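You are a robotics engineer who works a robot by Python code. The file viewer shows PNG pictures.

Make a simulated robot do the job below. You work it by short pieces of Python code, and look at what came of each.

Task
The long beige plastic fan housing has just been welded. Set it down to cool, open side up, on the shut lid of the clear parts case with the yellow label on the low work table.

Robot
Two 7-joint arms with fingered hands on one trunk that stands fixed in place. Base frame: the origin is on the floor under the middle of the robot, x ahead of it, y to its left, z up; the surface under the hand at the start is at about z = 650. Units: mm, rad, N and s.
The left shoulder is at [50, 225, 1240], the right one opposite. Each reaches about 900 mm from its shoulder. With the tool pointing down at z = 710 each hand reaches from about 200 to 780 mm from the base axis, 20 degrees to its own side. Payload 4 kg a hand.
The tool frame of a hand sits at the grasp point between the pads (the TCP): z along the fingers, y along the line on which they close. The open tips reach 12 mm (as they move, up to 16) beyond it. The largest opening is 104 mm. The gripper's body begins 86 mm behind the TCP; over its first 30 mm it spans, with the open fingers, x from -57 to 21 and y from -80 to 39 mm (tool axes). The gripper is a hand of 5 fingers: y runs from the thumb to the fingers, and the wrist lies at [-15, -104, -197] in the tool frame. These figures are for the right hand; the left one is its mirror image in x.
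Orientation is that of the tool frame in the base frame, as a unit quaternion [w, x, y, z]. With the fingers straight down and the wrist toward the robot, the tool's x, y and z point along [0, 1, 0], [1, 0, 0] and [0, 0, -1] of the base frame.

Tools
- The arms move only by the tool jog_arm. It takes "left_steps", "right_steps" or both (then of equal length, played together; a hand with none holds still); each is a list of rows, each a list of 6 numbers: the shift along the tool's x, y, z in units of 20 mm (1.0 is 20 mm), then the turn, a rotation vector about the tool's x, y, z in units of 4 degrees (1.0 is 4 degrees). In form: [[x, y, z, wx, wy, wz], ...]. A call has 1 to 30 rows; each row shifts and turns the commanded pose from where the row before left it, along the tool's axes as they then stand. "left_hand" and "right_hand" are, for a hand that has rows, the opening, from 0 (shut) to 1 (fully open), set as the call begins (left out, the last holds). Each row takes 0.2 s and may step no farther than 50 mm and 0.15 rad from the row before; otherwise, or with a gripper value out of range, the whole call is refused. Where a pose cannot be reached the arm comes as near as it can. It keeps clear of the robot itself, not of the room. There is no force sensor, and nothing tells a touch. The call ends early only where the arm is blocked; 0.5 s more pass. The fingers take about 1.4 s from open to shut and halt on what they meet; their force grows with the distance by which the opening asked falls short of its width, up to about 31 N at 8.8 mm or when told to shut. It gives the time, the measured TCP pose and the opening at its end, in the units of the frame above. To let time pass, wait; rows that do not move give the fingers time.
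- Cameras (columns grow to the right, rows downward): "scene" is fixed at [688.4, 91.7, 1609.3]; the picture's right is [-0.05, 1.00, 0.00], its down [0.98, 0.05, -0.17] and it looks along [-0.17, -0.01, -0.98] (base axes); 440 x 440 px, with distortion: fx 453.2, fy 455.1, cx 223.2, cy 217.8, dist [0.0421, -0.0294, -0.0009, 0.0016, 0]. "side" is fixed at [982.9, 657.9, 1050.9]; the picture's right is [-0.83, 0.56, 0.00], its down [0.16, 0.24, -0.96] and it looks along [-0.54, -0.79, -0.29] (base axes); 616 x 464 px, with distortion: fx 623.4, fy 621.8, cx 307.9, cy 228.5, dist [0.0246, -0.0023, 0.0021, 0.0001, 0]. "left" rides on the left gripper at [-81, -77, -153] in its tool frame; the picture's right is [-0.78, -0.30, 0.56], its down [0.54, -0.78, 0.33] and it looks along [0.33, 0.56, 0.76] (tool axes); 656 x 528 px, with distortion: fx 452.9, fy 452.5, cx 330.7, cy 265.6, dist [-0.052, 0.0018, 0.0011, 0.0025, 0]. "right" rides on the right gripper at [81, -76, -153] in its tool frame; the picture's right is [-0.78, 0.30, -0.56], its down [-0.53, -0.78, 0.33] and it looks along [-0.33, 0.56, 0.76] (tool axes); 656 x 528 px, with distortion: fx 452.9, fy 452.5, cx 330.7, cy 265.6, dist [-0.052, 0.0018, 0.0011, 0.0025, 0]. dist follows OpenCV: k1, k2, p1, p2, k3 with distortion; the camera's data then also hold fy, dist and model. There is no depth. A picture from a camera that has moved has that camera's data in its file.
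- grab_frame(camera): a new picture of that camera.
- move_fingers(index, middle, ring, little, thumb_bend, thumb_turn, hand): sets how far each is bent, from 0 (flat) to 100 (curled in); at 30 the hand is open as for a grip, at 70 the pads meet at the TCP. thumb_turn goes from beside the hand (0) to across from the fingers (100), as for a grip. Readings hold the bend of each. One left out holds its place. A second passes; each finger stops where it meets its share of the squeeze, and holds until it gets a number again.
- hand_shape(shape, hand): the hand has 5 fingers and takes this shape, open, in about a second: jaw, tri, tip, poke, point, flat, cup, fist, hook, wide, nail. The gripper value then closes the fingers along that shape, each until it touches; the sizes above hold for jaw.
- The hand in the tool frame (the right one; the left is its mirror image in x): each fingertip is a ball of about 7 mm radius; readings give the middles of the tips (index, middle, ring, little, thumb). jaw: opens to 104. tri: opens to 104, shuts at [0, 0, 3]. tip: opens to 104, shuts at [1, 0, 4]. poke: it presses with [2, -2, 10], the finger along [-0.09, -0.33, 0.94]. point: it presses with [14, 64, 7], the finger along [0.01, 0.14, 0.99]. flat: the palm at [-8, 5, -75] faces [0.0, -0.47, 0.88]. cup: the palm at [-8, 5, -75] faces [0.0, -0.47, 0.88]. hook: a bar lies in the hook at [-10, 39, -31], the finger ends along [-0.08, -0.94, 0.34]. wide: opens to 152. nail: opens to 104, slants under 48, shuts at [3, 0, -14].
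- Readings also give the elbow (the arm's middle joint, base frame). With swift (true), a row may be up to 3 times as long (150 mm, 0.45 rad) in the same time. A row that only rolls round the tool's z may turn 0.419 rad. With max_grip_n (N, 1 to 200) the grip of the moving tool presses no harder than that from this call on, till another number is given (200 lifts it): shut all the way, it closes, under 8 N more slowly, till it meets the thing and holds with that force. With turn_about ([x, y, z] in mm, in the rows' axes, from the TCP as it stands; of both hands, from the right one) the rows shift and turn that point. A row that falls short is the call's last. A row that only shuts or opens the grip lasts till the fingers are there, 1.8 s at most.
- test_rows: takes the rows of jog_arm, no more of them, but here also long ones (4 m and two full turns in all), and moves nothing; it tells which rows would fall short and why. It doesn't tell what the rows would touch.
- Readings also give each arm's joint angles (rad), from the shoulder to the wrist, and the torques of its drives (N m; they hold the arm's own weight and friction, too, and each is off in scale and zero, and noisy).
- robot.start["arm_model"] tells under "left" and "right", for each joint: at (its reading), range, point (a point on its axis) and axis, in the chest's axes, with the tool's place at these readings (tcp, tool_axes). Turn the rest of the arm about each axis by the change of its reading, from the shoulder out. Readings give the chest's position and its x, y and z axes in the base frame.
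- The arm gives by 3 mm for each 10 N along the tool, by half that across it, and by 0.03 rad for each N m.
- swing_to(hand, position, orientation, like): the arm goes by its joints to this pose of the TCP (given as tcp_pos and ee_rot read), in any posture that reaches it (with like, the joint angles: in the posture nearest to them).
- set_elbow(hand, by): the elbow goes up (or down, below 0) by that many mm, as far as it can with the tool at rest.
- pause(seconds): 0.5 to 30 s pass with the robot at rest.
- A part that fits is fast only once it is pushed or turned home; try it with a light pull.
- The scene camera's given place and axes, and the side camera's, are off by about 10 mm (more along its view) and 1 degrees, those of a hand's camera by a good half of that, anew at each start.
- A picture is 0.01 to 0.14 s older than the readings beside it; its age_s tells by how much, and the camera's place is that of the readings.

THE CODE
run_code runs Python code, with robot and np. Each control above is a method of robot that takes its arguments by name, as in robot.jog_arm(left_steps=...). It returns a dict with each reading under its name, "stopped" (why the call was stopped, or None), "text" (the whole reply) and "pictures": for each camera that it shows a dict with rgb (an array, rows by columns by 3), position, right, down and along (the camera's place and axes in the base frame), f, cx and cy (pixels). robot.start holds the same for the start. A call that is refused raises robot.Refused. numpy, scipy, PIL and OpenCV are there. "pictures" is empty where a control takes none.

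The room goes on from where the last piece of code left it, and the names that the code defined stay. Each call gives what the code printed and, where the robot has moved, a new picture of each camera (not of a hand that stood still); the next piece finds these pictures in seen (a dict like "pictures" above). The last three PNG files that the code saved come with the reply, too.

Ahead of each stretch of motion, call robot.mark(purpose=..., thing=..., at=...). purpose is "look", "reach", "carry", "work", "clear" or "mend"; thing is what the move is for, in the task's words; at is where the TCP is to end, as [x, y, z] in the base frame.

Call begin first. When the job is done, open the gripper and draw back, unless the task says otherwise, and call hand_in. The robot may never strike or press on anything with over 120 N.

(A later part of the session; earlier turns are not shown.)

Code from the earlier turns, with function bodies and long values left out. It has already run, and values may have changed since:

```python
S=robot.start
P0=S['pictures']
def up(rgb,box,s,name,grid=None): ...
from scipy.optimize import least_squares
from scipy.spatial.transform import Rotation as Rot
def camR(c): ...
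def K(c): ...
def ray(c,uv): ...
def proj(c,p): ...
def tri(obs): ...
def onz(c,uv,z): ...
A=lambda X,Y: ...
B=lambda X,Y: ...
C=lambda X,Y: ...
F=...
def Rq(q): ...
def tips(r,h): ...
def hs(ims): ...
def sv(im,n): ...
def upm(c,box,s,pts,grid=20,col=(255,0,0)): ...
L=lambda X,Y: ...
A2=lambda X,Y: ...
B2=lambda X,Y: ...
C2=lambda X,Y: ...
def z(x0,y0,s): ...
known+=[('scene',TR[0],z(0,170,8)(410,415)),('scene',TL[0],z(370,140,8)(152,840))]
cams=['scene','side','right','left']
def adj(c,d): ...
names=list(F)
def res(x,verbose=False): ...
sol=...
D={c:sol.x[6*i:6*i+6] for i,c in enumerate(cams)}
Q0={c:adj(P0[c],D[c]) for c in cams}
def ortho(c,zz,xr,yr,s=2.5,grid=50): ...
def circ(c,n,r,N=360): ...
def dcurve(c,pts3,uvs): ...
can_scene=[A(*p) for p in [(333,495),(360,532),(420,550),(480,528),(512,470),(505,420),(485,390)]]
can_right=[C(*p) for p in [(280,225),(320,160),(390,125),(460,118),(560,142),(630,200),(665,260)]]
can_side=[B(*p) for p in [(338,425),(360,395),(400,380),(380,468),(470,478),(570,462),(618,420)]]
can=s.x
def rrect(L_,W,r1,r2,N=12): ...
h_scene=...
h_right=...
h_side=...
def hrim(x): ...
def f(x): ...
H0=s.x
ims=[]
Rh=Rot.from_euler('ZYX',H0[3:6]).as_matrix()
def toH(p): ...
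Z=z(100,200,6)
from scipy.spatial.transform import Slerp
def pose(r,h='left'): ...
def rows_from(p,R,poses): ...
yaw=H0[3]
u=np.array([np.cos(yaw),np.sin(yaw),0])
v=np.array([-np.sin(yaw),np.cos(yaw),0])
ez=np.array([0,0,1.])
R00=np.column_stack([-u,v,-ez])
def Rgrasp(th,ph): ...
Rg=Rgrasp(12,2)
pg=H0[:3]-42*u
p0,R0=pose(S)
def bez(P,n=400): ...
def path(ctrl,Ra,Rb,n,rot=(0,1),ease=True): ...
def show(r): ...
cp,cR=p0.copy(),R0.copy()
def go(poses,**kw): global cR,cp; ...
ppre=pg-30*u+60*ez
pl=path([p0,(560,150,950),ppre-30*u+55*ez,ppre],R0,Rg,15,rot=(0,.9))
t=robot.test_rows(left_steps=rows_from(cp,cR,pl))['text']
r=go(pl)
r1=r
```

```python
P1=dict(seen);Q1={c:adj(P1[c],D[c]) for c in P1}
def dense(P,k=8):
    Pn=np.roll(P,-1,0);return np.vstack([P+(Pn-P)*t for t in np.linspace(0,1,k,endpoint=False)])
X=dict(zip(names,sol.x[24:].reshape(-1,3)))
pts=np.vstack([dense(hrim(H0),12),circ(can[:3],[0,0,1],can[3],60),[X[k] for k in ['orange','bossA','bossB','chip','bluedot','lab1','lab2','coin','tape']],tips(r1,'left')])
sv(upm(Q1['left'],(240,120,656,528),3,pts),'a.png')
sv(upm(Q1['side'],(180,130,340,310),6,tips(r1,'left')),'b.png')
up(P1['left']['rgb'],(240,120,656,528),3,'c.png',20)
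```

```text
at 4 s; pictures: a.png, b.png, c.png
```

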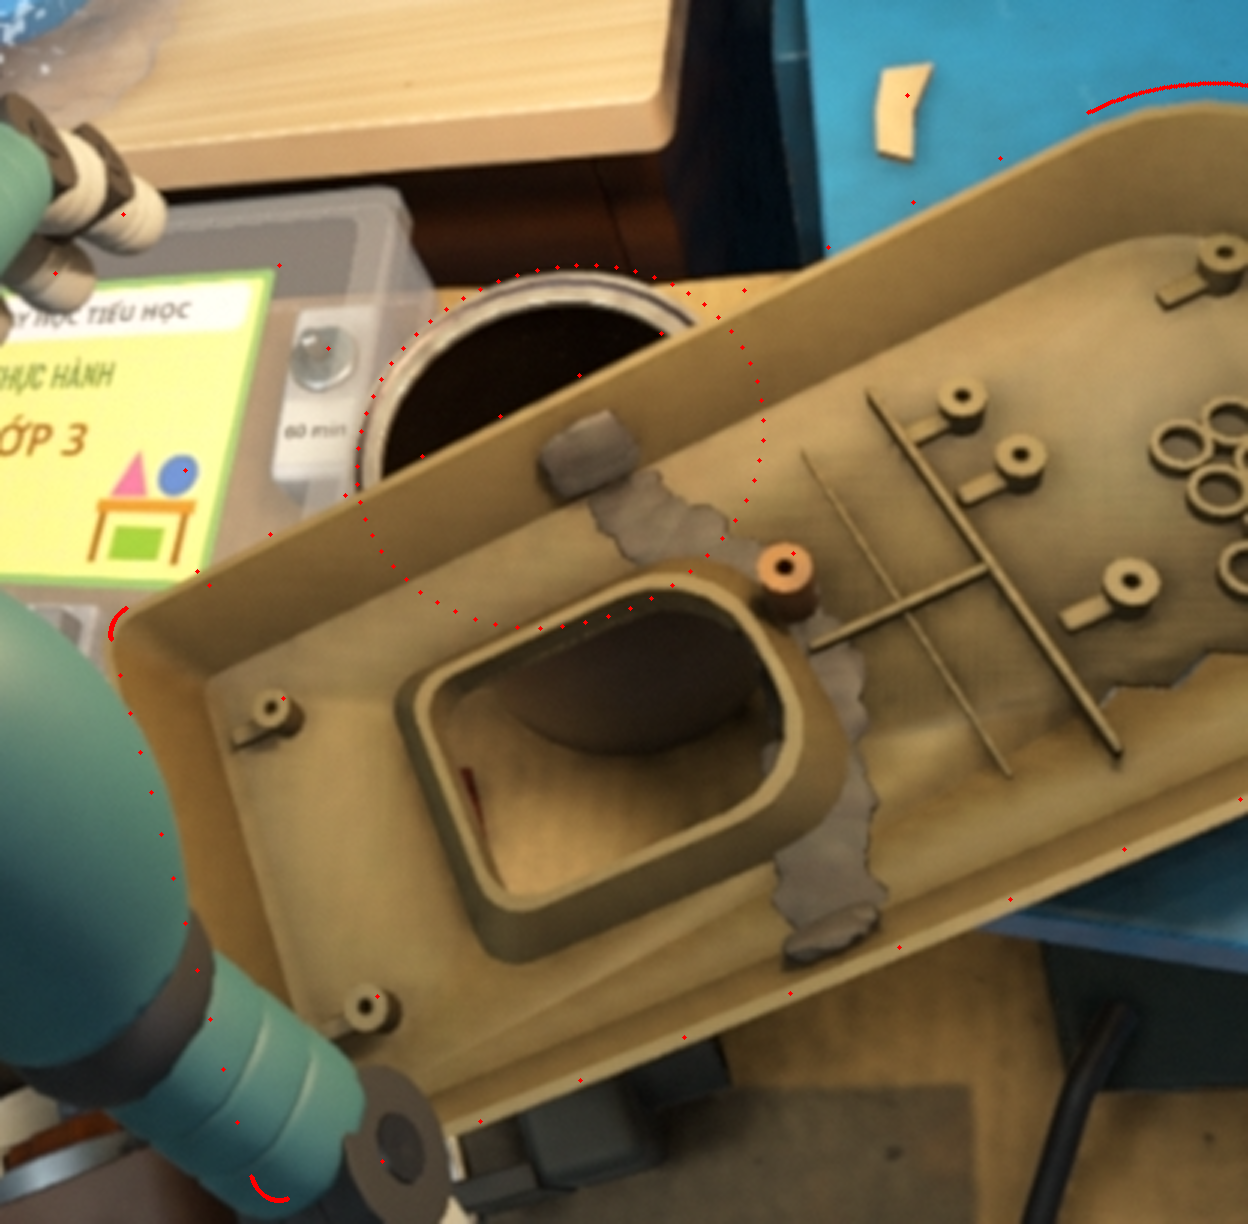

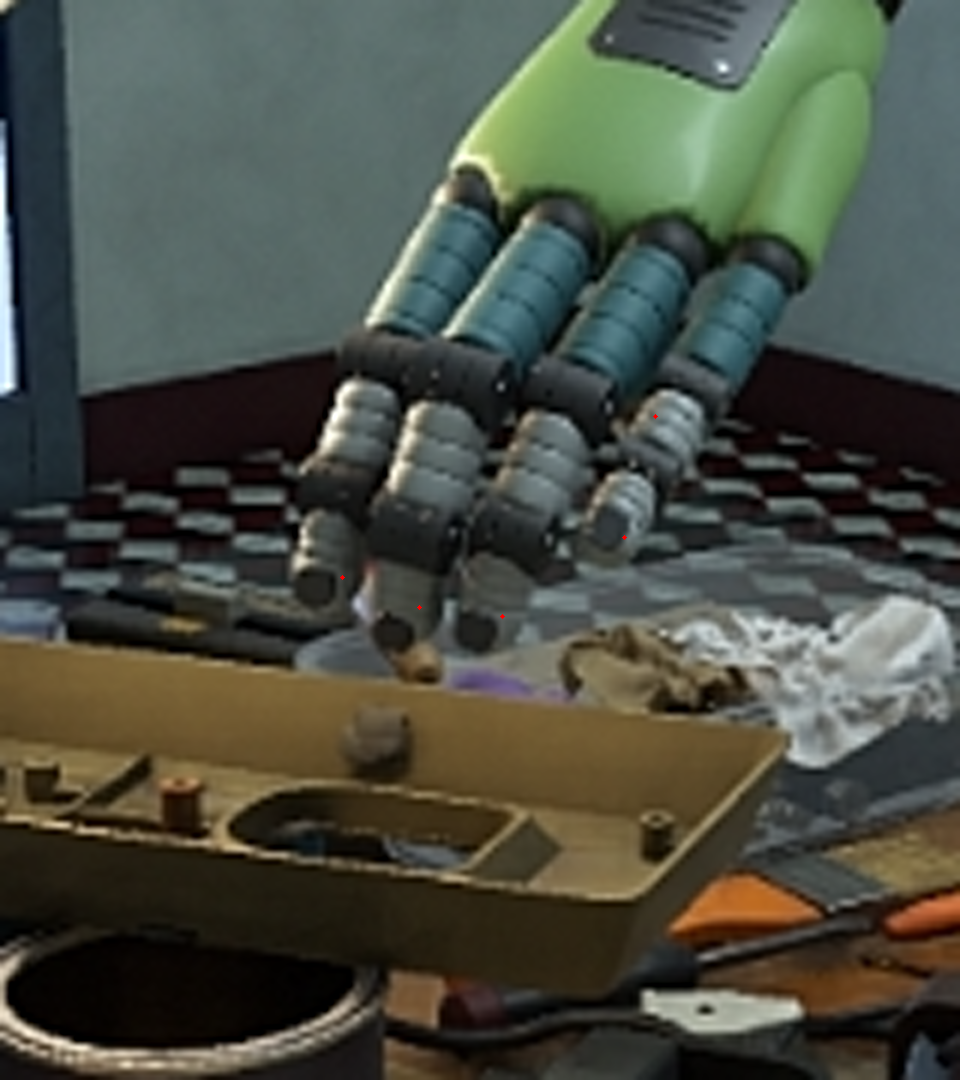

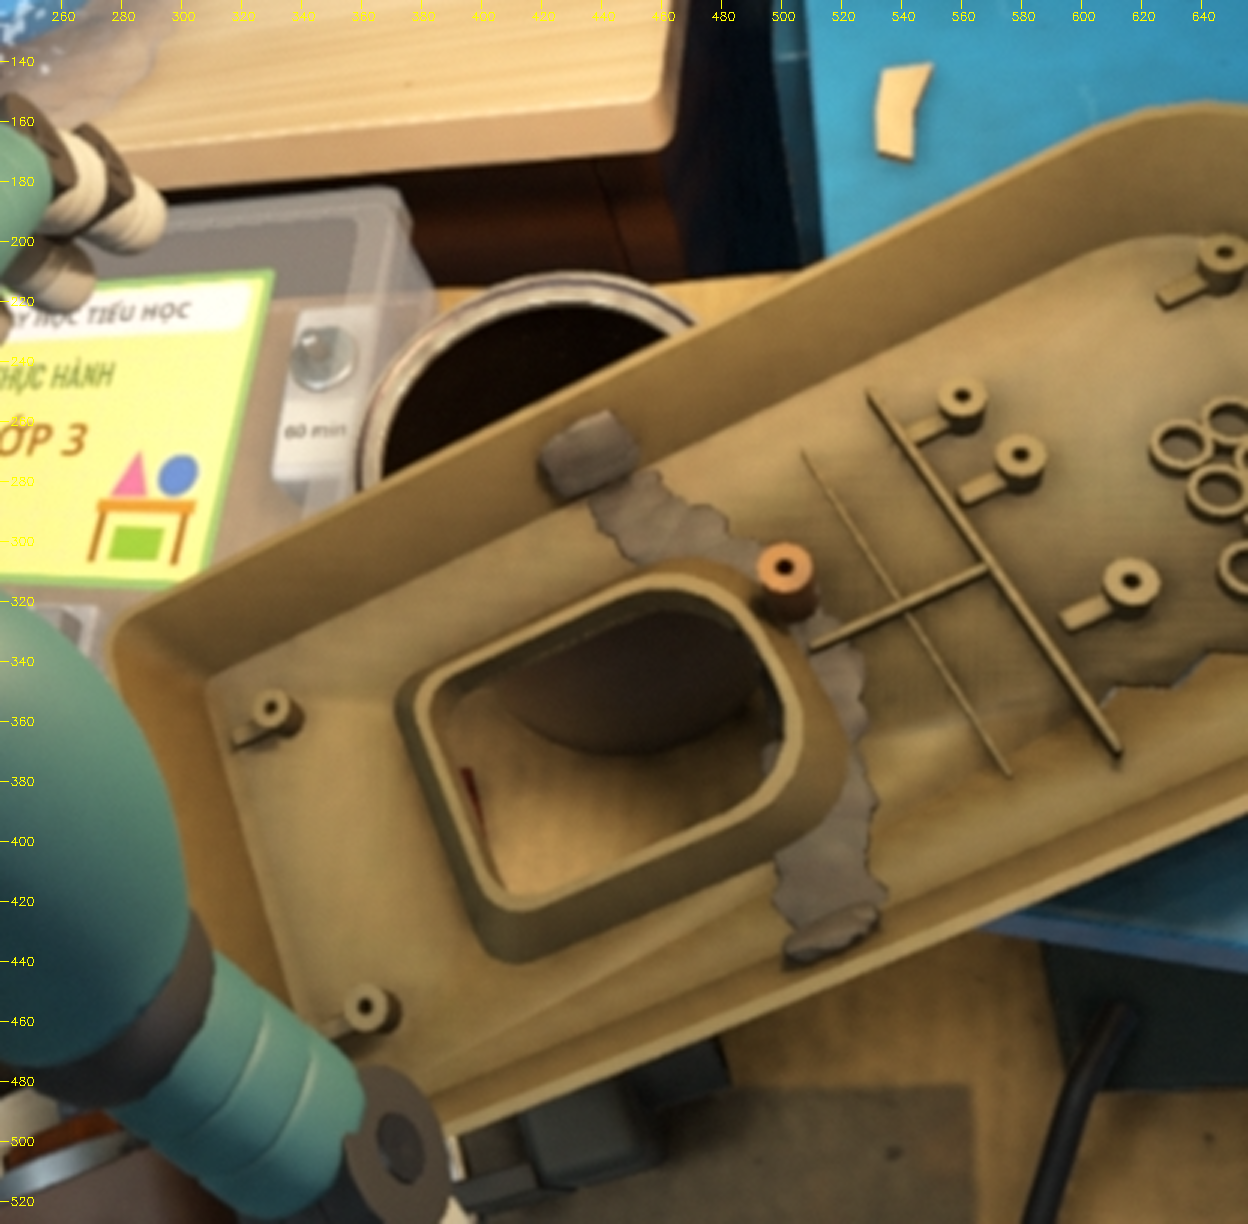

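```python
E=z(240,120,3)
PIC={c:(c,P0[c]) for c in cams};PIC['left1']=('left',P1['left'])
F['orange']['left1']=E(785,567);F['bossA']['left1']=E(365,1006);F['bossB']['left1']=E(271,708)
F['chip']['left1']=E(897,113);F['bluedot']['left1']=E(178,475);F['lab2']['left1']=E(274,269);F['lab1']['left1']=E(203,590)
F['b3']={'right':C(822,428),'left1':E(963,395),'scene':A(240,477)}
F['b4']={'right':C(837,483),'left1':E(1021,454)}
F['b5']={'right':C(860,594),'left1':E(1131,580)}
F['b6']={'right':C(1018,425),'left1':E(1225,252)}
F['rib']={'right':C(781,545),'left1':E(987,568)}
F['chipc']={'right':C(927,181),'left1':E(933,64)}
known+=[('left1',tips(r1,'left')[0],E(133,221)),('left1',tips(r1,'left')[1],E(62,278))]
for i,uv in enumerate([(322,583),(402,622),(487,622),(611,537)]): known.append(('side',tips(r1,'left')[i],z(180,130,6)(*uv)))
h_left1=[E(*p) for p in [(125,612),(300,521),(500,421),(700,324),(900,227),(1080,140),(1200,101),(1240,812),(1000,909),(750,1011),(480,1120),(108,650),(150,790)]]
can_left1=[E(*p) for p in [(357,470),(375,385),(440,315),(570,271),(650,288),(697,322)]]
def bundle():
    global names,D,X,sol
    names=list(F)
    X0=np.array([tri([(adj(PIC[c][1],D[PIC[c][0]]),uv) for c,uv in F[k].items()])[0] for k in names])
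    def res(x,verbose=False):
        Dd=dict(zip(cams,x[:24].reshape(4,6)));Xx=x[24:].reshape(-1,3)
        cs={k:adj(p,Dd[c]) for k,(c,p) in PIC.items()}
        r=[]
        for i,c in enumerate(cams):
            s=1 if i<2 else .55
            r+=list(Dd[c][:3]/(np.array([7,7,12])*s))+list(Dd[c][3:]/(0.012*s))
        for k,p in zip(names,Xx):
            e=[(proj(cs[c],p)[0]-uv) for c,uv in F[k].items()]
            if verbose: print(k,np.round(p,1),np.round(e,1).tolist())
            r+=list(np.ravel(e)/0.6)
        for c,p,uv in known:
            e=proj(cs[c],p)[0]-uv
            if verbose: print(c,np.round(e,1),end='; ')
            r+=list(e/(1.3 if c in('scene','side') else 3.))
        return np.array(r)
    sol=least_squares(res,np.r_[np.concatenate([D[c] for c in cams]),X0.ravel()],loss='soft_l1',x_scale=np.r_[np.tile([1,1,1,.002,.002,.002],4),np.ones(X0.size)],max_nfev=40)
    res(sol.x,True);print()
    D={c:sol.x[6*i:6*i+6] for i,c in enumerate(cams)};X=dict(zip(names,sol.x[24:].reshape(-1,3)))
    for c in cams: print(c,np.round(D[c][:3],1),np.round(np.degrees(D[c][3:]),2))
bundle()
Q0={c:adj(P0[c],D[c]) for c in cams};Q1={c:adj(P1[c],D[c]) for c in P1}
def f(x):
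    c=hrim(x)
    return np.r_[dcurve(Q0['side'],c,h_side),dcurve(Q0['right'],c,h_right),dcurve(Q0['scene'],c,h_scene),dcurve(Q1['left'],c,h_left1)]
s=least_squares(f,H0,x_scale=[1,1,1,.01,.01,.01,1,1,1]);H0=s.x;print('housing',np.round(s.x,1).tolist(),np.degrees(s.x[3:6]),np.round(s.fun,1))
def f(x):
    c=circ(x[:3],[0,0,1],x[3])
    return np.r_[dcurve(Q0['side'],c,can_side[:1]+can_side[3:]),dcurve(Q0['right'],c,can_right),dcurve(Q0['scene'],c,can_scene),dcurve(Q1['left'],c,can_left1)]
s=least_squares(f,can);print('can',np.round(s.x,2),np.round(s.fun,1));can=s.x
```

```text
orange [645.8 -66.  766.8] [[-0.1, 0.1], [-0.3, -0.1], [-0.2, 0.3], [-0.1, -0.1]]
bossA [555.4 -11.1 757.2] [[-0.7, -0.3], [-0.1, -0.0], [-0.5, -0.3], [0.2, -0.0]]
bossB [602.9  26.  755.9] [[-0.3, -0.2], [-0.3, -0.1], [0.2, -0.1]]
brown [ 667.6 -153.1  760.9] [[-0.4, -0.2], [-0.2, 0.1]]
cornerNear [522.3  -8.6 771.8] [[-0.1, 0.1], [0.1, -0.0]]
cornerFar [607.4  60.7 772.2] [[0.2, -0.4], [-0.3, 0.0]]
chip [761.5 -68.  748.3] [[0.2, 0.0], [0.7, 0.3], [-0.5, 0.4], [0.3, -1.1]]
bluedot [668.9 102.7 705.4] [[-0.1, -0.1], [0.2, 0.1], [0.2, -0.3], [-0.0, 0.2]]
lab1 [638.2  82.2 705.7] [[-0.1, 0.3], [-0.1, -0.0], [-0.1, 0.1]]
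lab2 [737.2  97.3 705.5] [[-0.0, 0.3], [-0.7, -0.2], [0.2, 0.5], [-0.2, 0.0]]
lab3 [713.8 253.4 706.7] [[0.1, 0.1], [0.5, 0.2], [0.1, -0.7]]
lab4 [615.5 238.2 706.2] [[-0.6, -0.2], [-0.2, 0.0]]
hex [638.  225.5 706.2] [[0.3, 0.1], [0.1, -0.0]]
tape [832.2 208.9 761.2] [[0.0, -0.3], [-0.1, -0.1], [-0.1, 0.0]]
redbtn [612.3 182.5 688.2] [[0.4, 0.2], [0.2, 0.0]]
grey [518.  346.1 775.9] [[-0.3, -0.0], [-0.1, 0.0]]
wbtn [661.1 362.  831.1] [[0.4, 0.0], [-0.1, 1.2], [-1.3, -0.1]]
bbtn [659.1 379.3 832.4] [[-0.0, 0.2], [0.0, 0.0], [0.1, -0.0]]
plug [486.3 -94.8 664.6] [[0.5, 0.2], [0.3, 0.0], [0.6, -0.0]]
coin [723.2  86.2 682.1] [[0.5, -0.2], [0.2, 0.0]]
b3 [688.6 -89.2 756.3] [[0.3, -0.4], [-0.1, 0.3], [-0.2, 0.1]]
b4 [679.1 -99.9 754.2] [[0.0, 0.2], [-0.1, -0.1]]
b5 [ 655.4 -118.4  760.3] [[0.1, 0.1], [-0.1, -0.0]]
b6 [ 741.1 -131.6  730.6] [[0.1, -0.1], [-0.0, 0.1]]
rib [653.1 -97.2 761.9] [[0.0, 0.1], [-0.0, -0.0]]
chipc [776.8 -73.1 745.2] [[0.0, -0.0], [-0.0, 0.0]]
side [-1.6  1. ]; side [-1.8  0.2]; side [ 1.1 -0.5]; side [ 0.1 -2.2]; side [-0.3  0.5]; side [0.3 0.7]; side [0.6 1. ]; scene [-0.1 -0.6]; scene [-0.5  0.3]; right [0.7 0.3]; right [-0.2 -1.5]; right [1.1 3.1]; right [ 2.7 -3.2]; left [1.3 2.4]; left [ 1.  -0.7]; left [ 1.  -0.3]; left [-4.3 -2.2]; left1 [-3.1 -0.8]; left1 [-1.9 -0.3]; side [ 1.4 -0.2]; side [ 0.9 -1.6]; side [ 0.6 -0.1]; side [0.5 0.8]; 
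scene [-1.5 -0.7  3.4] [ 0.51 -0.77  0.45]
side [1.8 0.1 2.5] [-0.16 -0.25  0.4 ]
right [  0.3  -3.3 -11.5] [ 0.48  0.5  -0.46]
left [ -5.4  -0.9 -12.5] [ 0.32 -0.57 -0.01]
housing [637.3, -68.4, 772.6, -0.9, -0.0, 0.0, 240.6, 113.0, 31.9] [-52.44073906  -0.84854732   0.23975129] [0.1 0.7 0.1 0.1 0.3 0.1 0.9 0.  0.9 0.9 0.4 0.3 1.9 0.1 1.5 1.4 0.8 0.8
 0.7 0.  0.2 0.8 0.8 0.  0.1 0.  0.5 1.1 0.5 0.  0.4 0.6 0.1 0.5 0.4 1.
 0.3 1.  0.2 0.8 0.8 0.1 1.  1.9 0.5 1.  0.4 0.1 0.5 0.8 1.5]
can [675.09  -8.31 743.04  42.9 ] [0.2 0.3 0.3 0.4 0.5 0.8 0.4 0.4 0.5 0.4 0.2 0.  0.5 0.3 0.4 0.1 0.3 0.2
 0.4 1.8 0.3 0.3 1.  0.3 1. ]
at 4 s; pictures: none, as the robot has not moved
```

```python
yaw=np.radians(-52.3);u=np.array([np.cos(yaw),np.sin(yaw),0]);v=np.array([-np.sin(yaw),np.cos(yaw),0])
R00=np.column_stack([-u,v,-ez]);Rg=Rgrasp(12,2)
pg=H0[:3]-42*u+0.8*v;pg[2]=763.5
pl=path([cp,pg-8*u+25*ez,pg],cR,Rg,6)
robot.mark(purpose='reach',thing='long beige plastic fan housing',at=[float(a) for a in pg])
r=go(pl,left_hand=0.87,max_grip_n=15);show(r);r2=r
Rh=Rot.from_euler('ZYX',H0[3:6]).as_matrix()
print(pg);print(np.round([toH(p) for p in tips(r,'left')],1))
```

```text
stopped None
clock 6.0
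left_tcp_pos [611.0, -35.1, 764.8]
left_ee_rot [0.101, 0.435, 0.894, -0.029]
left_opening 132.6
left_bend [22.0, 22.0, 21.0, 13.0, 0.0, 100.0]
left_fingertips [[-6.5, 73.1, -5.6], [11.1, 73.0, -4.4], [28.5, 74.1, -9.0], [44.7, 70.2, -29.0], [0.4, -73.3, -7.3]]
left_joint angles [0.696, -0.04, -1.047, 1.107, -0.127, -1.388, 1.726]
left_joint torques [16.31, -4.44, 3.49, 6.13, -0.86, 0.06, 0.02]
left_elbow [277.3, 192.8, 978.7]
[612.28057914 -34.67316876 763.5       ]
[[-38.2  72.3   1.9]
 [-55.2  72.1  -2.7]
 [-73.2  73.   -1.5]
 [-92.9  68.3  14.9]
 [-43.4 -74.1  -2.5]]
at 6 s; pictures: scene, left, side
```

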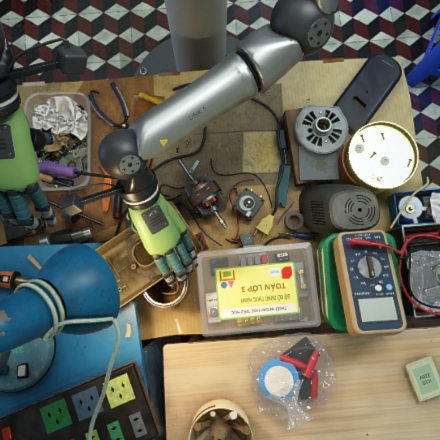

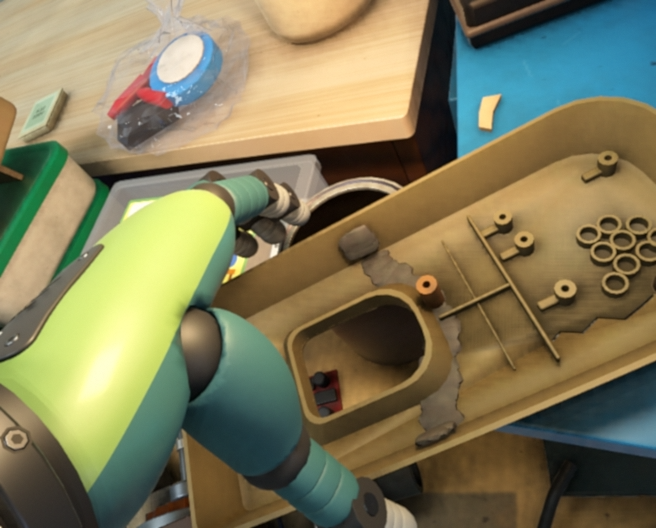

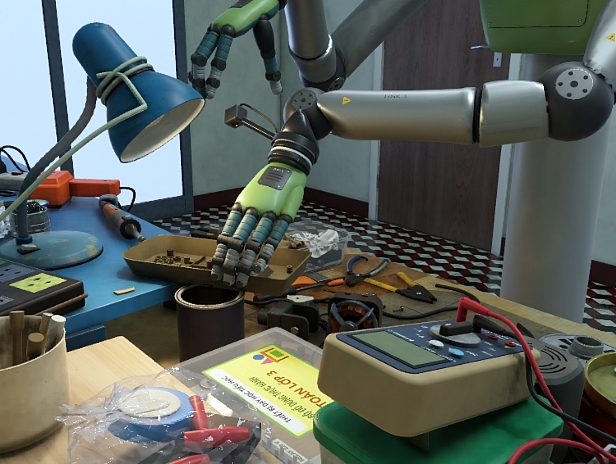

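```python
P2=dict(seen)
r=robot.move_fingers(index=42,middle=42,ring=42,thumb_bend=42,hand='left');show(r);r3=r
print(np.round([toH(p) for p in tips(r,'left')],1))
```

```text
stopped None
clock 7.3
left_tcp_pos [611.1, -34.6, 765.1]
left_ee_rot [0.102, 0.435, 0.894, -0.028]
left_opening 110.0
left_bend [34.0, 33.0, 32.0, 13.0, 13.0, 100.0]
left_fingertips [[-7.4, 56.2, 1.3], [12.5, 54.8, 2.2], [28.3, 57.7, -3.1], [44.7, 70.2, -29.0], [21.5, -66.1, -5.3]]
left_joint angles [0.695, -0.038, -1.047, 1.11, -0.129, -1.389, 1.728]
left_joint torques [15.94, -4.82, 2.85, 6.01, -0.56, 0.06, 0.07]
left_elbow [282.7, 192.3, 977.5]
[[-36.1  56.   -4.8]
 [-55.4  54.5  -9.6]
 [-72.   57.2  -7.3]
 [-93.2  68.6  15.4]
 [-64.1 -66.6  -8.1]]
at 7 s; pictures: scene, left, side
```

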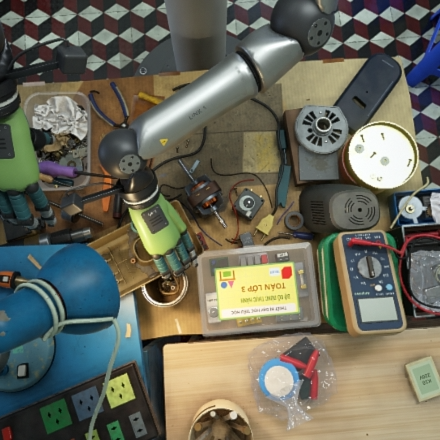

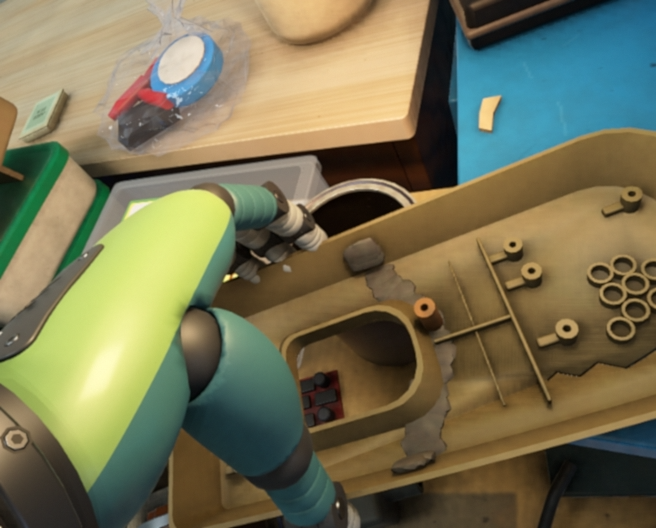

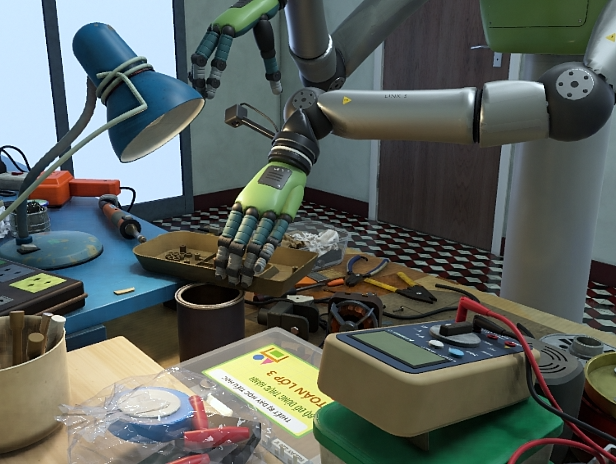

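```python
P3=dict(seen)
def show2(Pp,box,s,pts=()): return upm(Pp,box,s,pts)
up(P2['left']['rgb'],(160,80,656,528),2.6,'a.png',20)
up(P3['left']['rgb'],(160,80,656,528),2.6,'b.png',20)
sv(np.vstack([upm(P2['side'],(110,200,340,310),6,[]),upm(P3['side'],(110,200,340,310),6,[])]),'c.png')
```

```text
at 7 s; pictures: a.png, b.png, c.png
```

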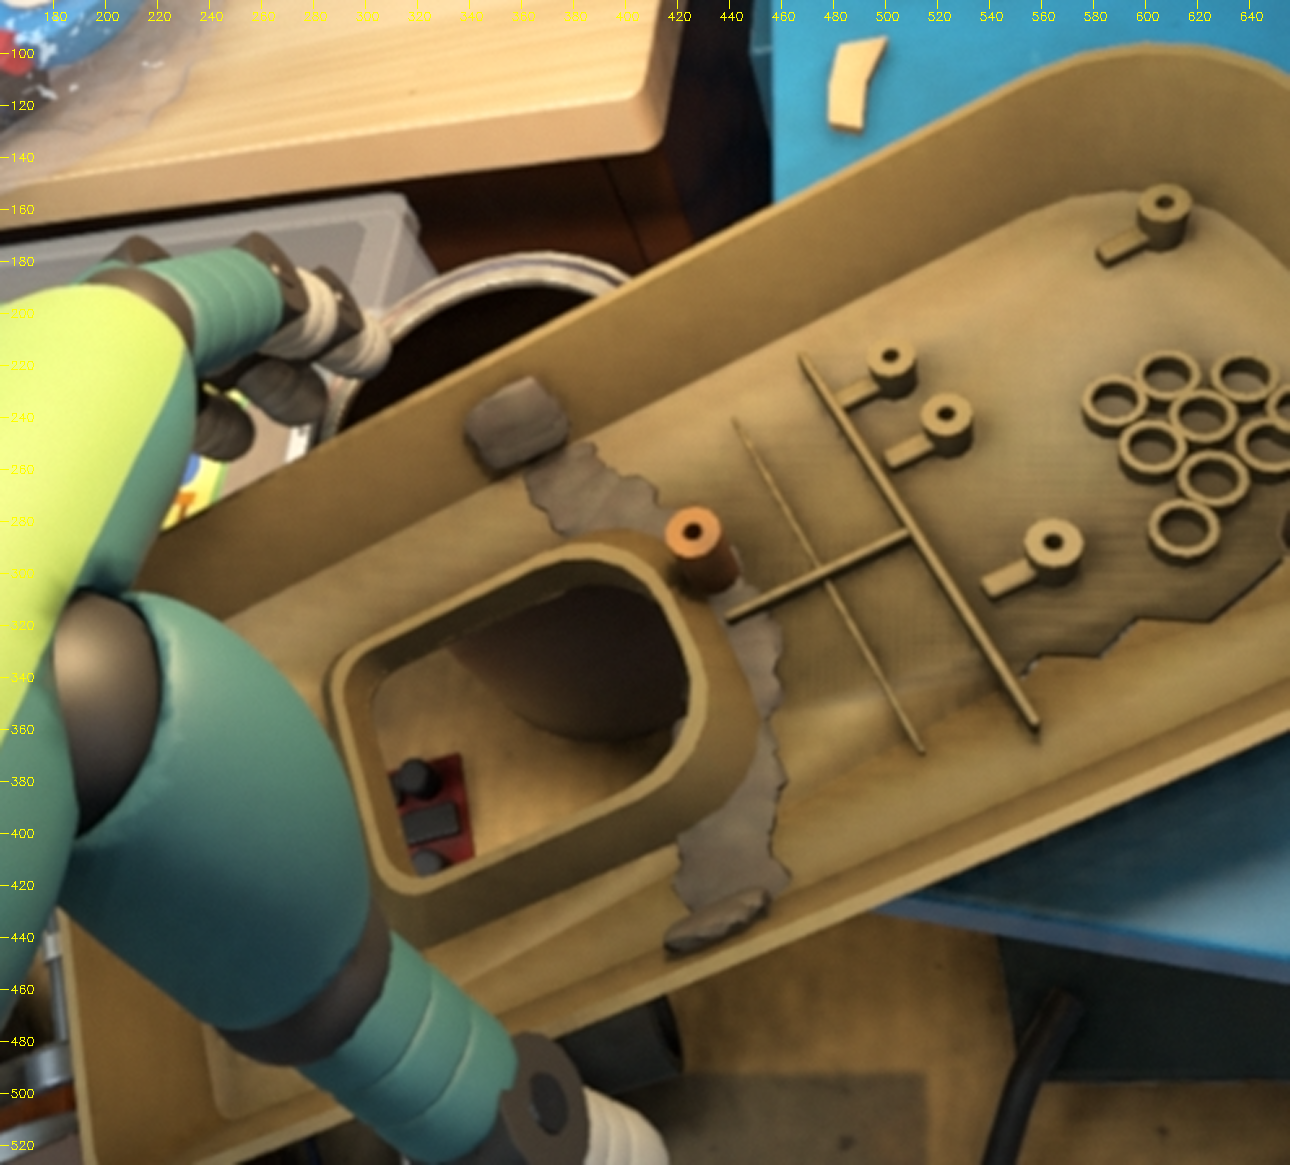

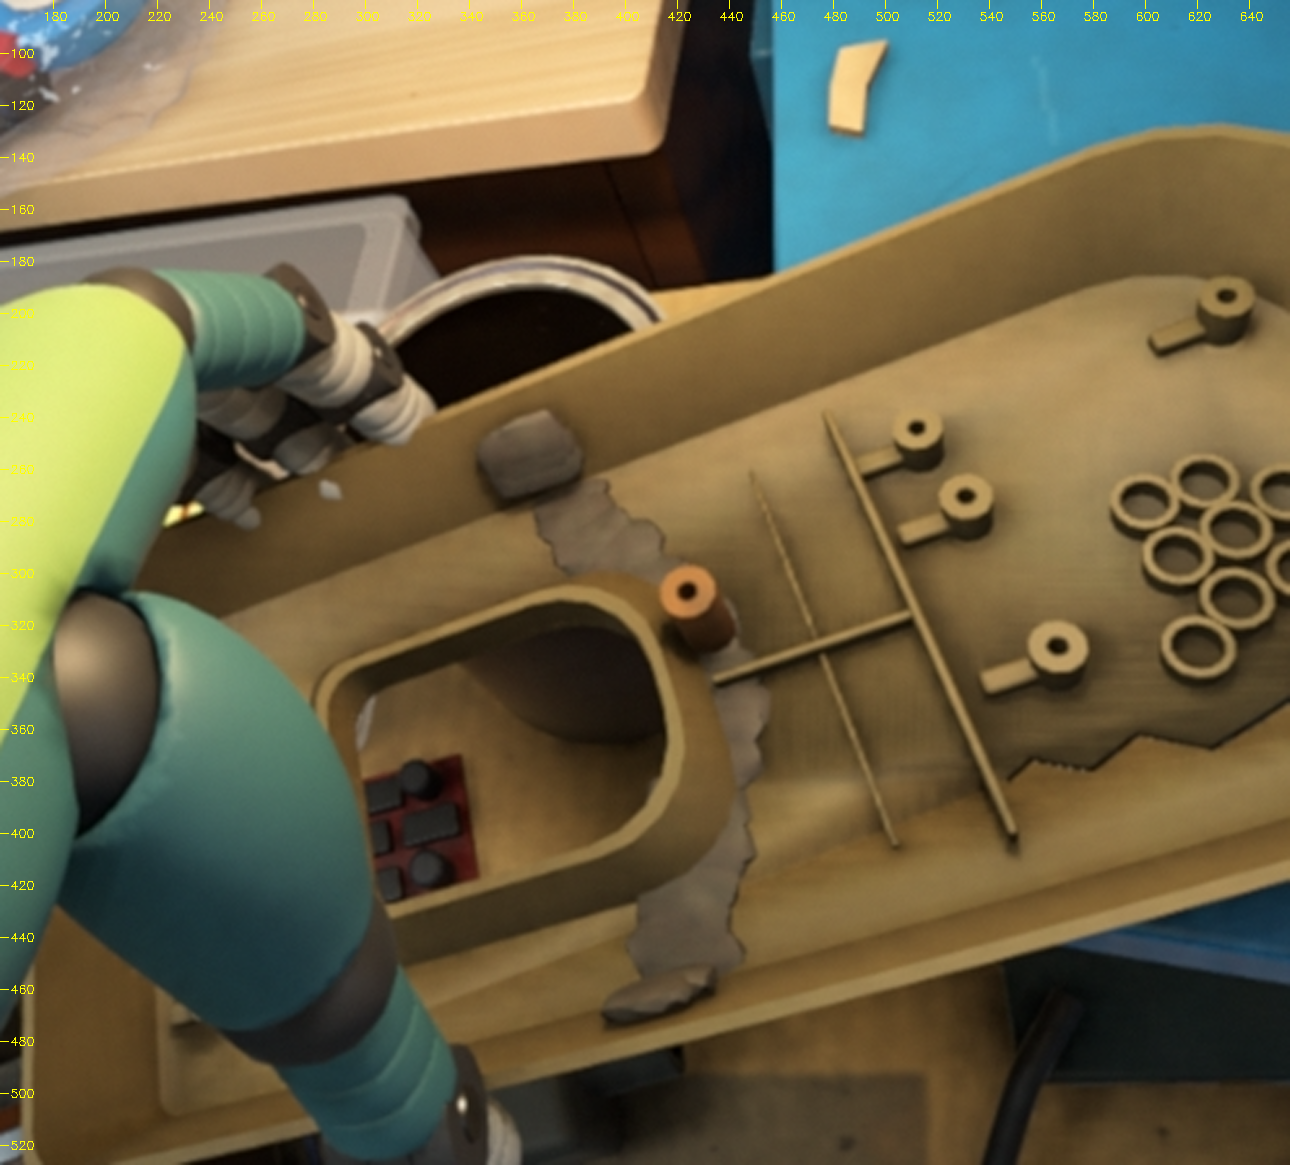

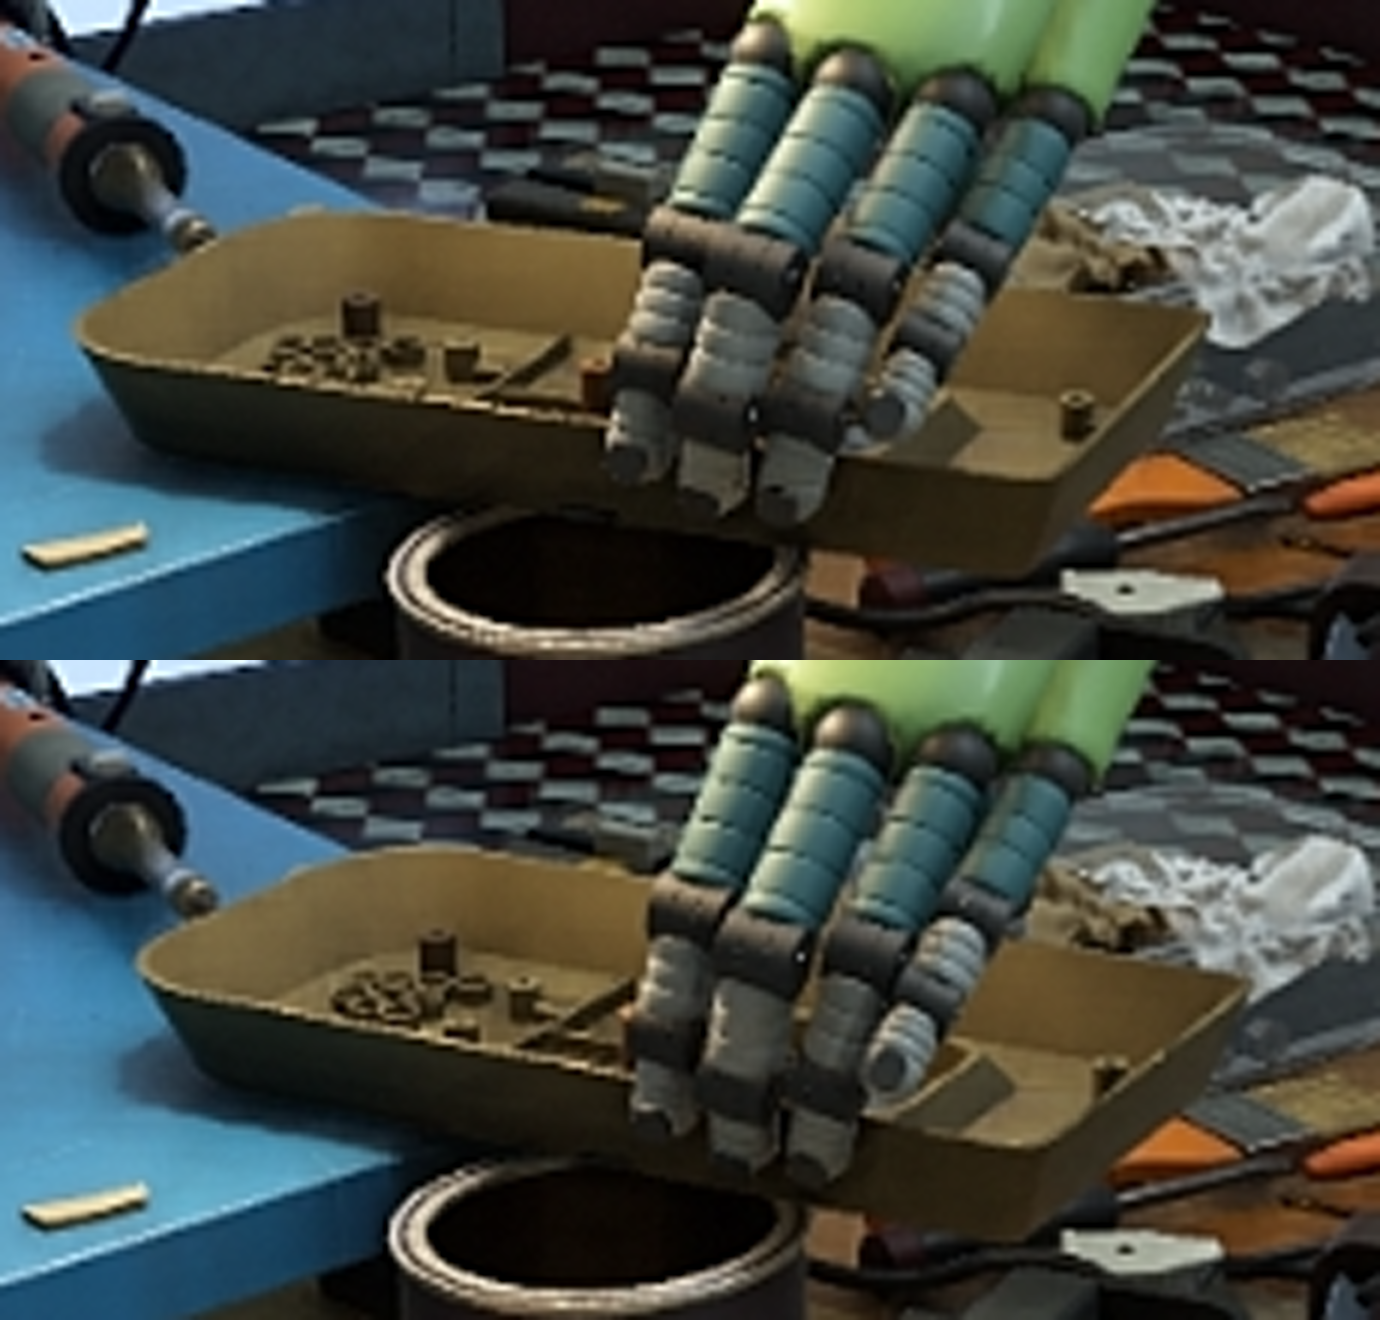

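```python
G=z(160,80,2.6)
PIC['left2']=('left',P2['left'])
for k,uv in dict(orange=(693,531),b3=(891,356),b4=(946,413),b5=(1053,542),b6=(1165,202),rib=(907,534),chipc=(887,38)).items(): F[k]['left2']=G(*uv)
F['rib2']={'right':C(630,543),'left1':E(811,647),'left2':G(728,617)}
F['rib3']={'right':C(797,692),'left1':E(1118,750),'left2':G(1035,722)}
F['rib4']={'right':C(762,388),'left1':E(869,392),'left2':G(802,356)}
h_left2=[G(*p) for p in [(170,528),(400,403),(700,243),(1000,88),(1150,42),(1260,63),(1280,731),(1000,857),(700,981),(250,1150),(60,930),(82,1150)]]
bundle()
Q0={c:adj(P0[c],D[c]) for c in cams};Q1={c:adj(P1[c],D[c]) for c in P1};Q2={c:adj(P2[c],D[c]) for c in P2}
def f(x):
    c=hrim(x)
    return np.r_[dcurve(Q0['side'],c,h_side),dcurve(Q0['right'],c,h_right),dcurve(Q0['scene'],c,h_scene),dcurve(Q1['left'],c,h_left1),dcurve(Q2['left'],c,h_left2)]
s=least_squares(f,H0,x_scale=[1,1,1,.01,.01,.01,1,1,1],loss='soft_l1');H0=s.x;print('housing',np.round(s.x,1).tolist(),np.degrees(s.x[3:6]),np.round(s.fun,1))
Rh=Rot.from_euler('ZYX',H0[3:6]).as_matrix()
XH={k:toH(X[k]) for k in ['orange','bossA','bossB','brown','b3','b4','b5','b6','rib','rib2','rib3','rib4']}
RIM=rrect(H0[6],H0[7],5,H0[8])
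def fitH(Q,pts,edges,x0):
    def f(x):
        R=Rot.from_euler('ZYX',x[3:6]).as_matrix();r=[]
        for c,k,uv in pts: r+=list(proj(Q[c],R@XH[k]+x[:3])[0]-uv)
        for c,uvs in edges.items(): r+=list(dcurve(Q[c],RIM@R.T+x[:3],uvs))
        return np.array(r)
    s=least_squares(f,x0[:6],x_scale=[1,1,1,.01,.01,.01],loss='soft_l1')
    print('pose',np.round(s.x[:3],1),np.round(np.degrees(s.x[3:]),2),'res',np.round(s.fun,1));return s.x
Q3={c:adj(P3[c],D[c]) for c in P3}
Zs=lambda X_,Y_:z(110,200,6)(X_,Y_-660)
pts3=[('left',k,G(*uv)) for k,uv in dict(orange=(688,591),b3=(917,428),b4=(966,496),b5=(1057,646),b6=(1227,296),rib=(909,616),rib2=(714,680),rib3=(1012,833),rib4=(827,413)).items()]+[('side','brown',Zs(436,932)),('side','bossA',Zs(1109,1062))]
e3={'left':[G(*p) for p in [(500,384),(800,266),(1100,146),(1220,123),(1280,879),(900,988),(600,1064),(21,1100)]],'side':[Zs(*p) for p in [(135,968),(300,870),(400,846),(600,870),(1100,946),(1250,975),(1050,1143),(900,1130),(500,1064),(250,1018)]]}
H3=fitH(Q3,pts3,e3,H0)
def inH(H,P): return (np.atleast_2d(P)-H[:3])@Rot.from_euler('ZYX',H[3:6]).as_matrix()
print(np.round(inH(H3,tips(r3,'left')),1))
```

```text
orange [645.9 -66.8 766.7] [[0.2, 0.3], [-0.3, -0.0], [-0.1, 0.1], [0.5, 0.3], [-0.4, -0.2]]
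bossA [554.9 -12.1 757.5] [[-0.2, -0.3], [0.1, -0.1], [-0.5, -0.5], [0.5, 0.0]]
bossB [602.2  24.8 756.2] [[-0.1, -0.3], [-0.2, -0.1], [0.2, -0.0]]
brown [ 667.9 -154.1  761. ] [[-0.5, -0.2], [-0.3, 0.1]]
cornerNear [521.7 -10.4 771.8] [[-0.0, 0.0], [0.0, -0.0]]
cornerFar [606.6  59.3 772.1] [[0.2, -0.4], [-0.3, 0.0]]
chip [761.5 -68.6 748.4] [[0.3, 0.2], [0.5, 0.1], [-0.7, 0.4], [0.3, -0.6]]
bluedot [667.7 100.9 704.7] [[-0.2, -0.0], [0.1, 0.2], [0.3, 0.4], [-0.6, -0.2]]
lab1 [637.   80.1 705.1] [[-0.2, 0.3], [-0.2, 0.0], [-0.2, 0.2]]
lab2 [735.6  95.1 704.5] [[-0.5, 0.1], [-0.8, -0.4], [-0.1, 1.6], [-0.1, 0.0]]
lab3 [711.4 251.2 705.2] [[-0.2, -0.1], [0.4, 0.2], [0.0, -0.6]]
lab4 [613.5 235.3 704.5] [[-1.0, -0.3], [-0.3, 0.0]]
hex [635.9 222.7 705.2] [[-0.0, -0.0], [-0.0, 0.0]]
tape [830.4 208.  760.1] [[-0.2, -0.2], [-0.1, -0.4], [0.2, 0.2]]
redbtn [610.2 179.2 688. ] [[-0.1, -0.0], [-0.0, -0.0]]
grey [515.7 344.5 772.9] [[-0.2, -0.0], [-0.1, 0.0]]
wbtn [659.  360.7 830.5] [[0.6, 0.0], [-0.0, 1.0], [-1.3, -0.1]]
bbtn [656.7 377.9 831.6] [[0.2, 0.1], [0.2, -0.1], [0.1, -0.0]]
plug [486.  -96.8 664.8] [[1.0, 0.3], [0.4, 0.1], [0.5, -0.1]]
coin [721.9  84.4 682.7] [[0.4, -0.2], [0.2, 0.0]]
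b3 [689.1 -90.  756.5] [[0.5, -0.8], [0.3, 0.4], [-0.1, 0.5], [-0.4, 0.1]]
b4 [ 680.1 -100.7  753.8] [[0.2, -0.2], [0.1, -0.2], [-0.1, 0.3]]
b5 [ 659.7 -120.2  751.9] [[-0.2, 0.2], [0.1, -0.0], [-0.1, -0.1]]
b6 [ 725.1 -129.9  756.1] [[1.0, -0.4], [0.6, -0.3], [-0.7, 0.6]]
rib [657.7 -98.  751.8] [[-0.9, 0.3], [0.3, 0.3], [-0.1, -0.5]]
chipc [775.4 -74.  747.8] [[0.2, -0.1], [0.2, -0.2], [-0.2, 0.2]]
rib2 [638.6 -71.3 748. ] [[-0.1, 0.1], [0.0, 0.1], [-0.0, -0.1]]
rib3 [ 630.8 -121.4  748. ] [[-0.3, 1.0], [0.4, 0.0], [-0.3, -0.3]]
rib4 [691.4 -73.2 750.1] [[0.2, -0.4], [0.2, -0.2], [-0.1, 0.4]]
side [-1.   1.1]; side [-1.   0.5]; side [ 0.9 -0.7]; side [-0.1 -2.4]; side [-0.5  0.4]; side [0.1 0.4]; side [1.1 1.1]; scene [-0.  -1.1]; scene [0.2 1.2]; right [1.  1.1]; right [-0.3 -0.7]; right [0.7 4. ]; right [ 3.5 -4.6]; left [2.1 1.8]; left [ 1.5 -1.6]; left [ 1.2 -1.5]; left [-2.9 -2.5]; left1 [-2.  -1.9]; left1 [-1.2 -1.6]; side [ 1.4 -0.1]; side [ 0.9 -1.5]; side [0.6 0.1]; side [0.6 1. ]; 
scene [4.5 1.5 4.7] [ 0.3  -0.25  0.66]
side [4.3 0.9 4. ] [-0.25 -0.04  0.51]
right [ -1.5  -3.8 -13.1] [ 0.51  0.11 -0.13]
left [ -9.1  -2.9 -12.5] [ 0.9  -1.4   0.38]
housing [636.6, -68.7, 773.6, -0.9, -0.0, -0.0, 241.7, 113.4, 29.2] [-5.22470454e+01 -9.81950483e-01 -4.13083085e-02] [0.5 0.1 0.6 1.2 1.1 0.8 0.3 0.6 0.3 0.5 0.1 0.9 2.6 0.5 1.1 1.1 0.4 0.1
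 0.7 0.2 0.1 1.9 0.9 0.  0.1 0.  0.5 1.2 0.6 0.1 0.4 0.4 0.8 0.4 0.7 0.8
 0.1 0.9 1.1 0.2 0.6 0.  0.5 1.1 0.2 0.3 0.7 0.9 1.5 1.5 3.7 1.8 0.1 0.9
 0.3 0.7 0.4 1.8 5.6 5.8 0.  2.6 3.4]
pose [625.4 -69.  774.8] [-58.96  -0.68  -0.2 ] res [-1.2  0.3 -0.5  0.2  0.   0.   0.8 -0.  -0.5  0.5  0.   0.2  0.8 -0.4
  0.9 -0.7 -0.2  1.1 -0.   0.7  0.7 -0.8  0.4  0.3  0.3  1.5  0.8  3.9
  3.9  1.   1.6  0.3  0.5  0.8  0.7  0.2  0.6  1.7  3.6  4. ]
[[-36.6  62.2  -6.6]
 [-55.6  58.6 -11.5]
 [-72.4  59.3  -9.2]
 [-94.8  68.   13.5]
 [-50.5 -62.8 -11.1]]
at 7 s; pictures: none, as the robot has not moved
```

```python
def HT(H): return np.array(H[:3]),Rot.from_euler('ZYX',H[3:6]).as_matrix()
pt,Rt=pose(r3);ph,Rhh=HT(H3)
relp,relR=Rt.T@(ph-pt),Rt.T@Rhh
w=np.array([-np.sin(np.radians(5.5)),np.cos(np.radians(5.5)),0]);n_=np.array([w[1],-w[0],0])
def tcp_for(c,yawdeg):
    Rw=Rot.from_euler('z',yawdeg,degrees=True).as_matrix();R=Rw@relR.T;return np.array(c)-R@relp,R
pP,RP=tcp_for([667,160,732],-84.5);print(pP,RP)
robot.mark(purpose='carry',thing='long beige plastic fan housing',at=[float(a) for a in pP])
pl=path([cp,cp+20*ez,cp+32*ez+np.array([-8,22,0])],cR,cR,5)
r=go(pl);show(r);r4=r
```

```text
[668.99072712 197.3176597  722.75715983] [[-0.20840374  0.97433943  0.08503271]
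 [ 0.95827966  0.22080889 -0.18150355]
 [-0.19562204  0.04365909 -0.97970705]]
stopped None
clock 8.6
left_tcp_pos [604.0, -13.5, 795.3]
left_ee_rot [0.101, 0.437, 0.894, -0.029]
left_opening 109.3
left_bend [34.0, 34.0, 33.0, 13.0, 13.0, 100.0]
left_fingertips [[-7.1, 55.7, 1.3], [12.5, 54.8, 2.2], [28.1, 57.7, -3.7], [44.7, 70.2, -29.0], [18.6, -64.9, -5.1]]
left_joint angles [0.691, 0.045, -1.037, 1.285, -0.089, -1.487, 1.689]
left_joint torques [17.1, -4.37, 4.04, 5.91, -0.92, 0.23, 0.08]
left_elbow [279.0, 224.2, 977.5]
at 9 s; pictures: scene, left, side
```

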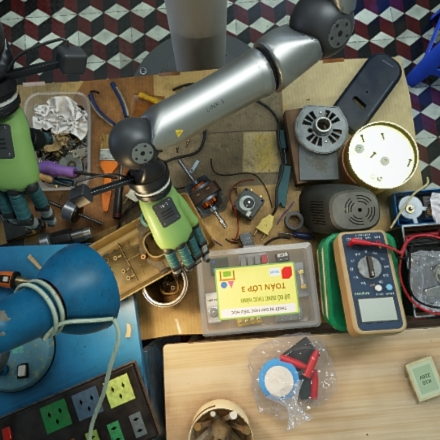

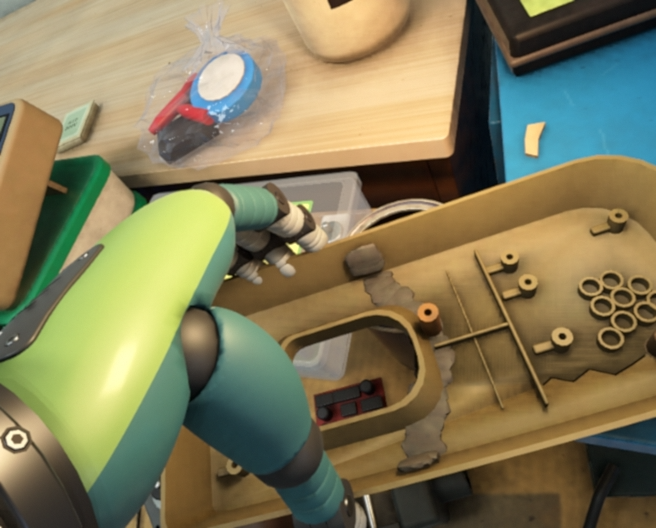

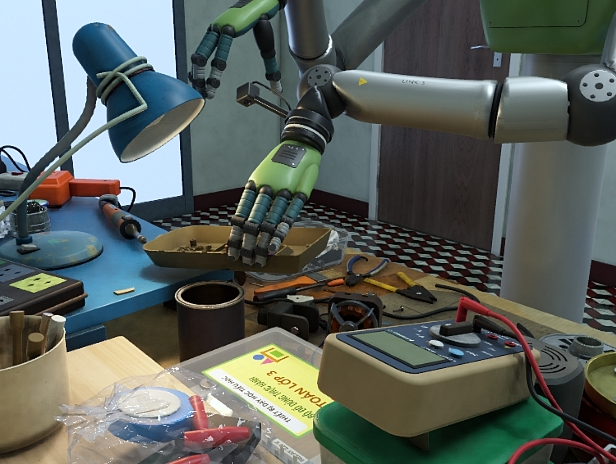

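```python
P4=dict(seen)
g=robot.grab_frame(camera='left');print(g.keys(),g.get('clock'))
gl=g['pictures']['left'] if 'pictures' in g else g
up(P4['left']['rgb'],(160,80,656,528),2.6,'a.png',20)
up(gl['rgb'],(160,80,656,528),2.6,'b.png',20)
sv(upm(P4['side'],(110,200,340,310),6,[]),'c.png')
```

```text
dict_keys(['stopped', 'text', 'taken', 'pictures']) None
at 9 s; pictures: a.png, b.png, c.png
```

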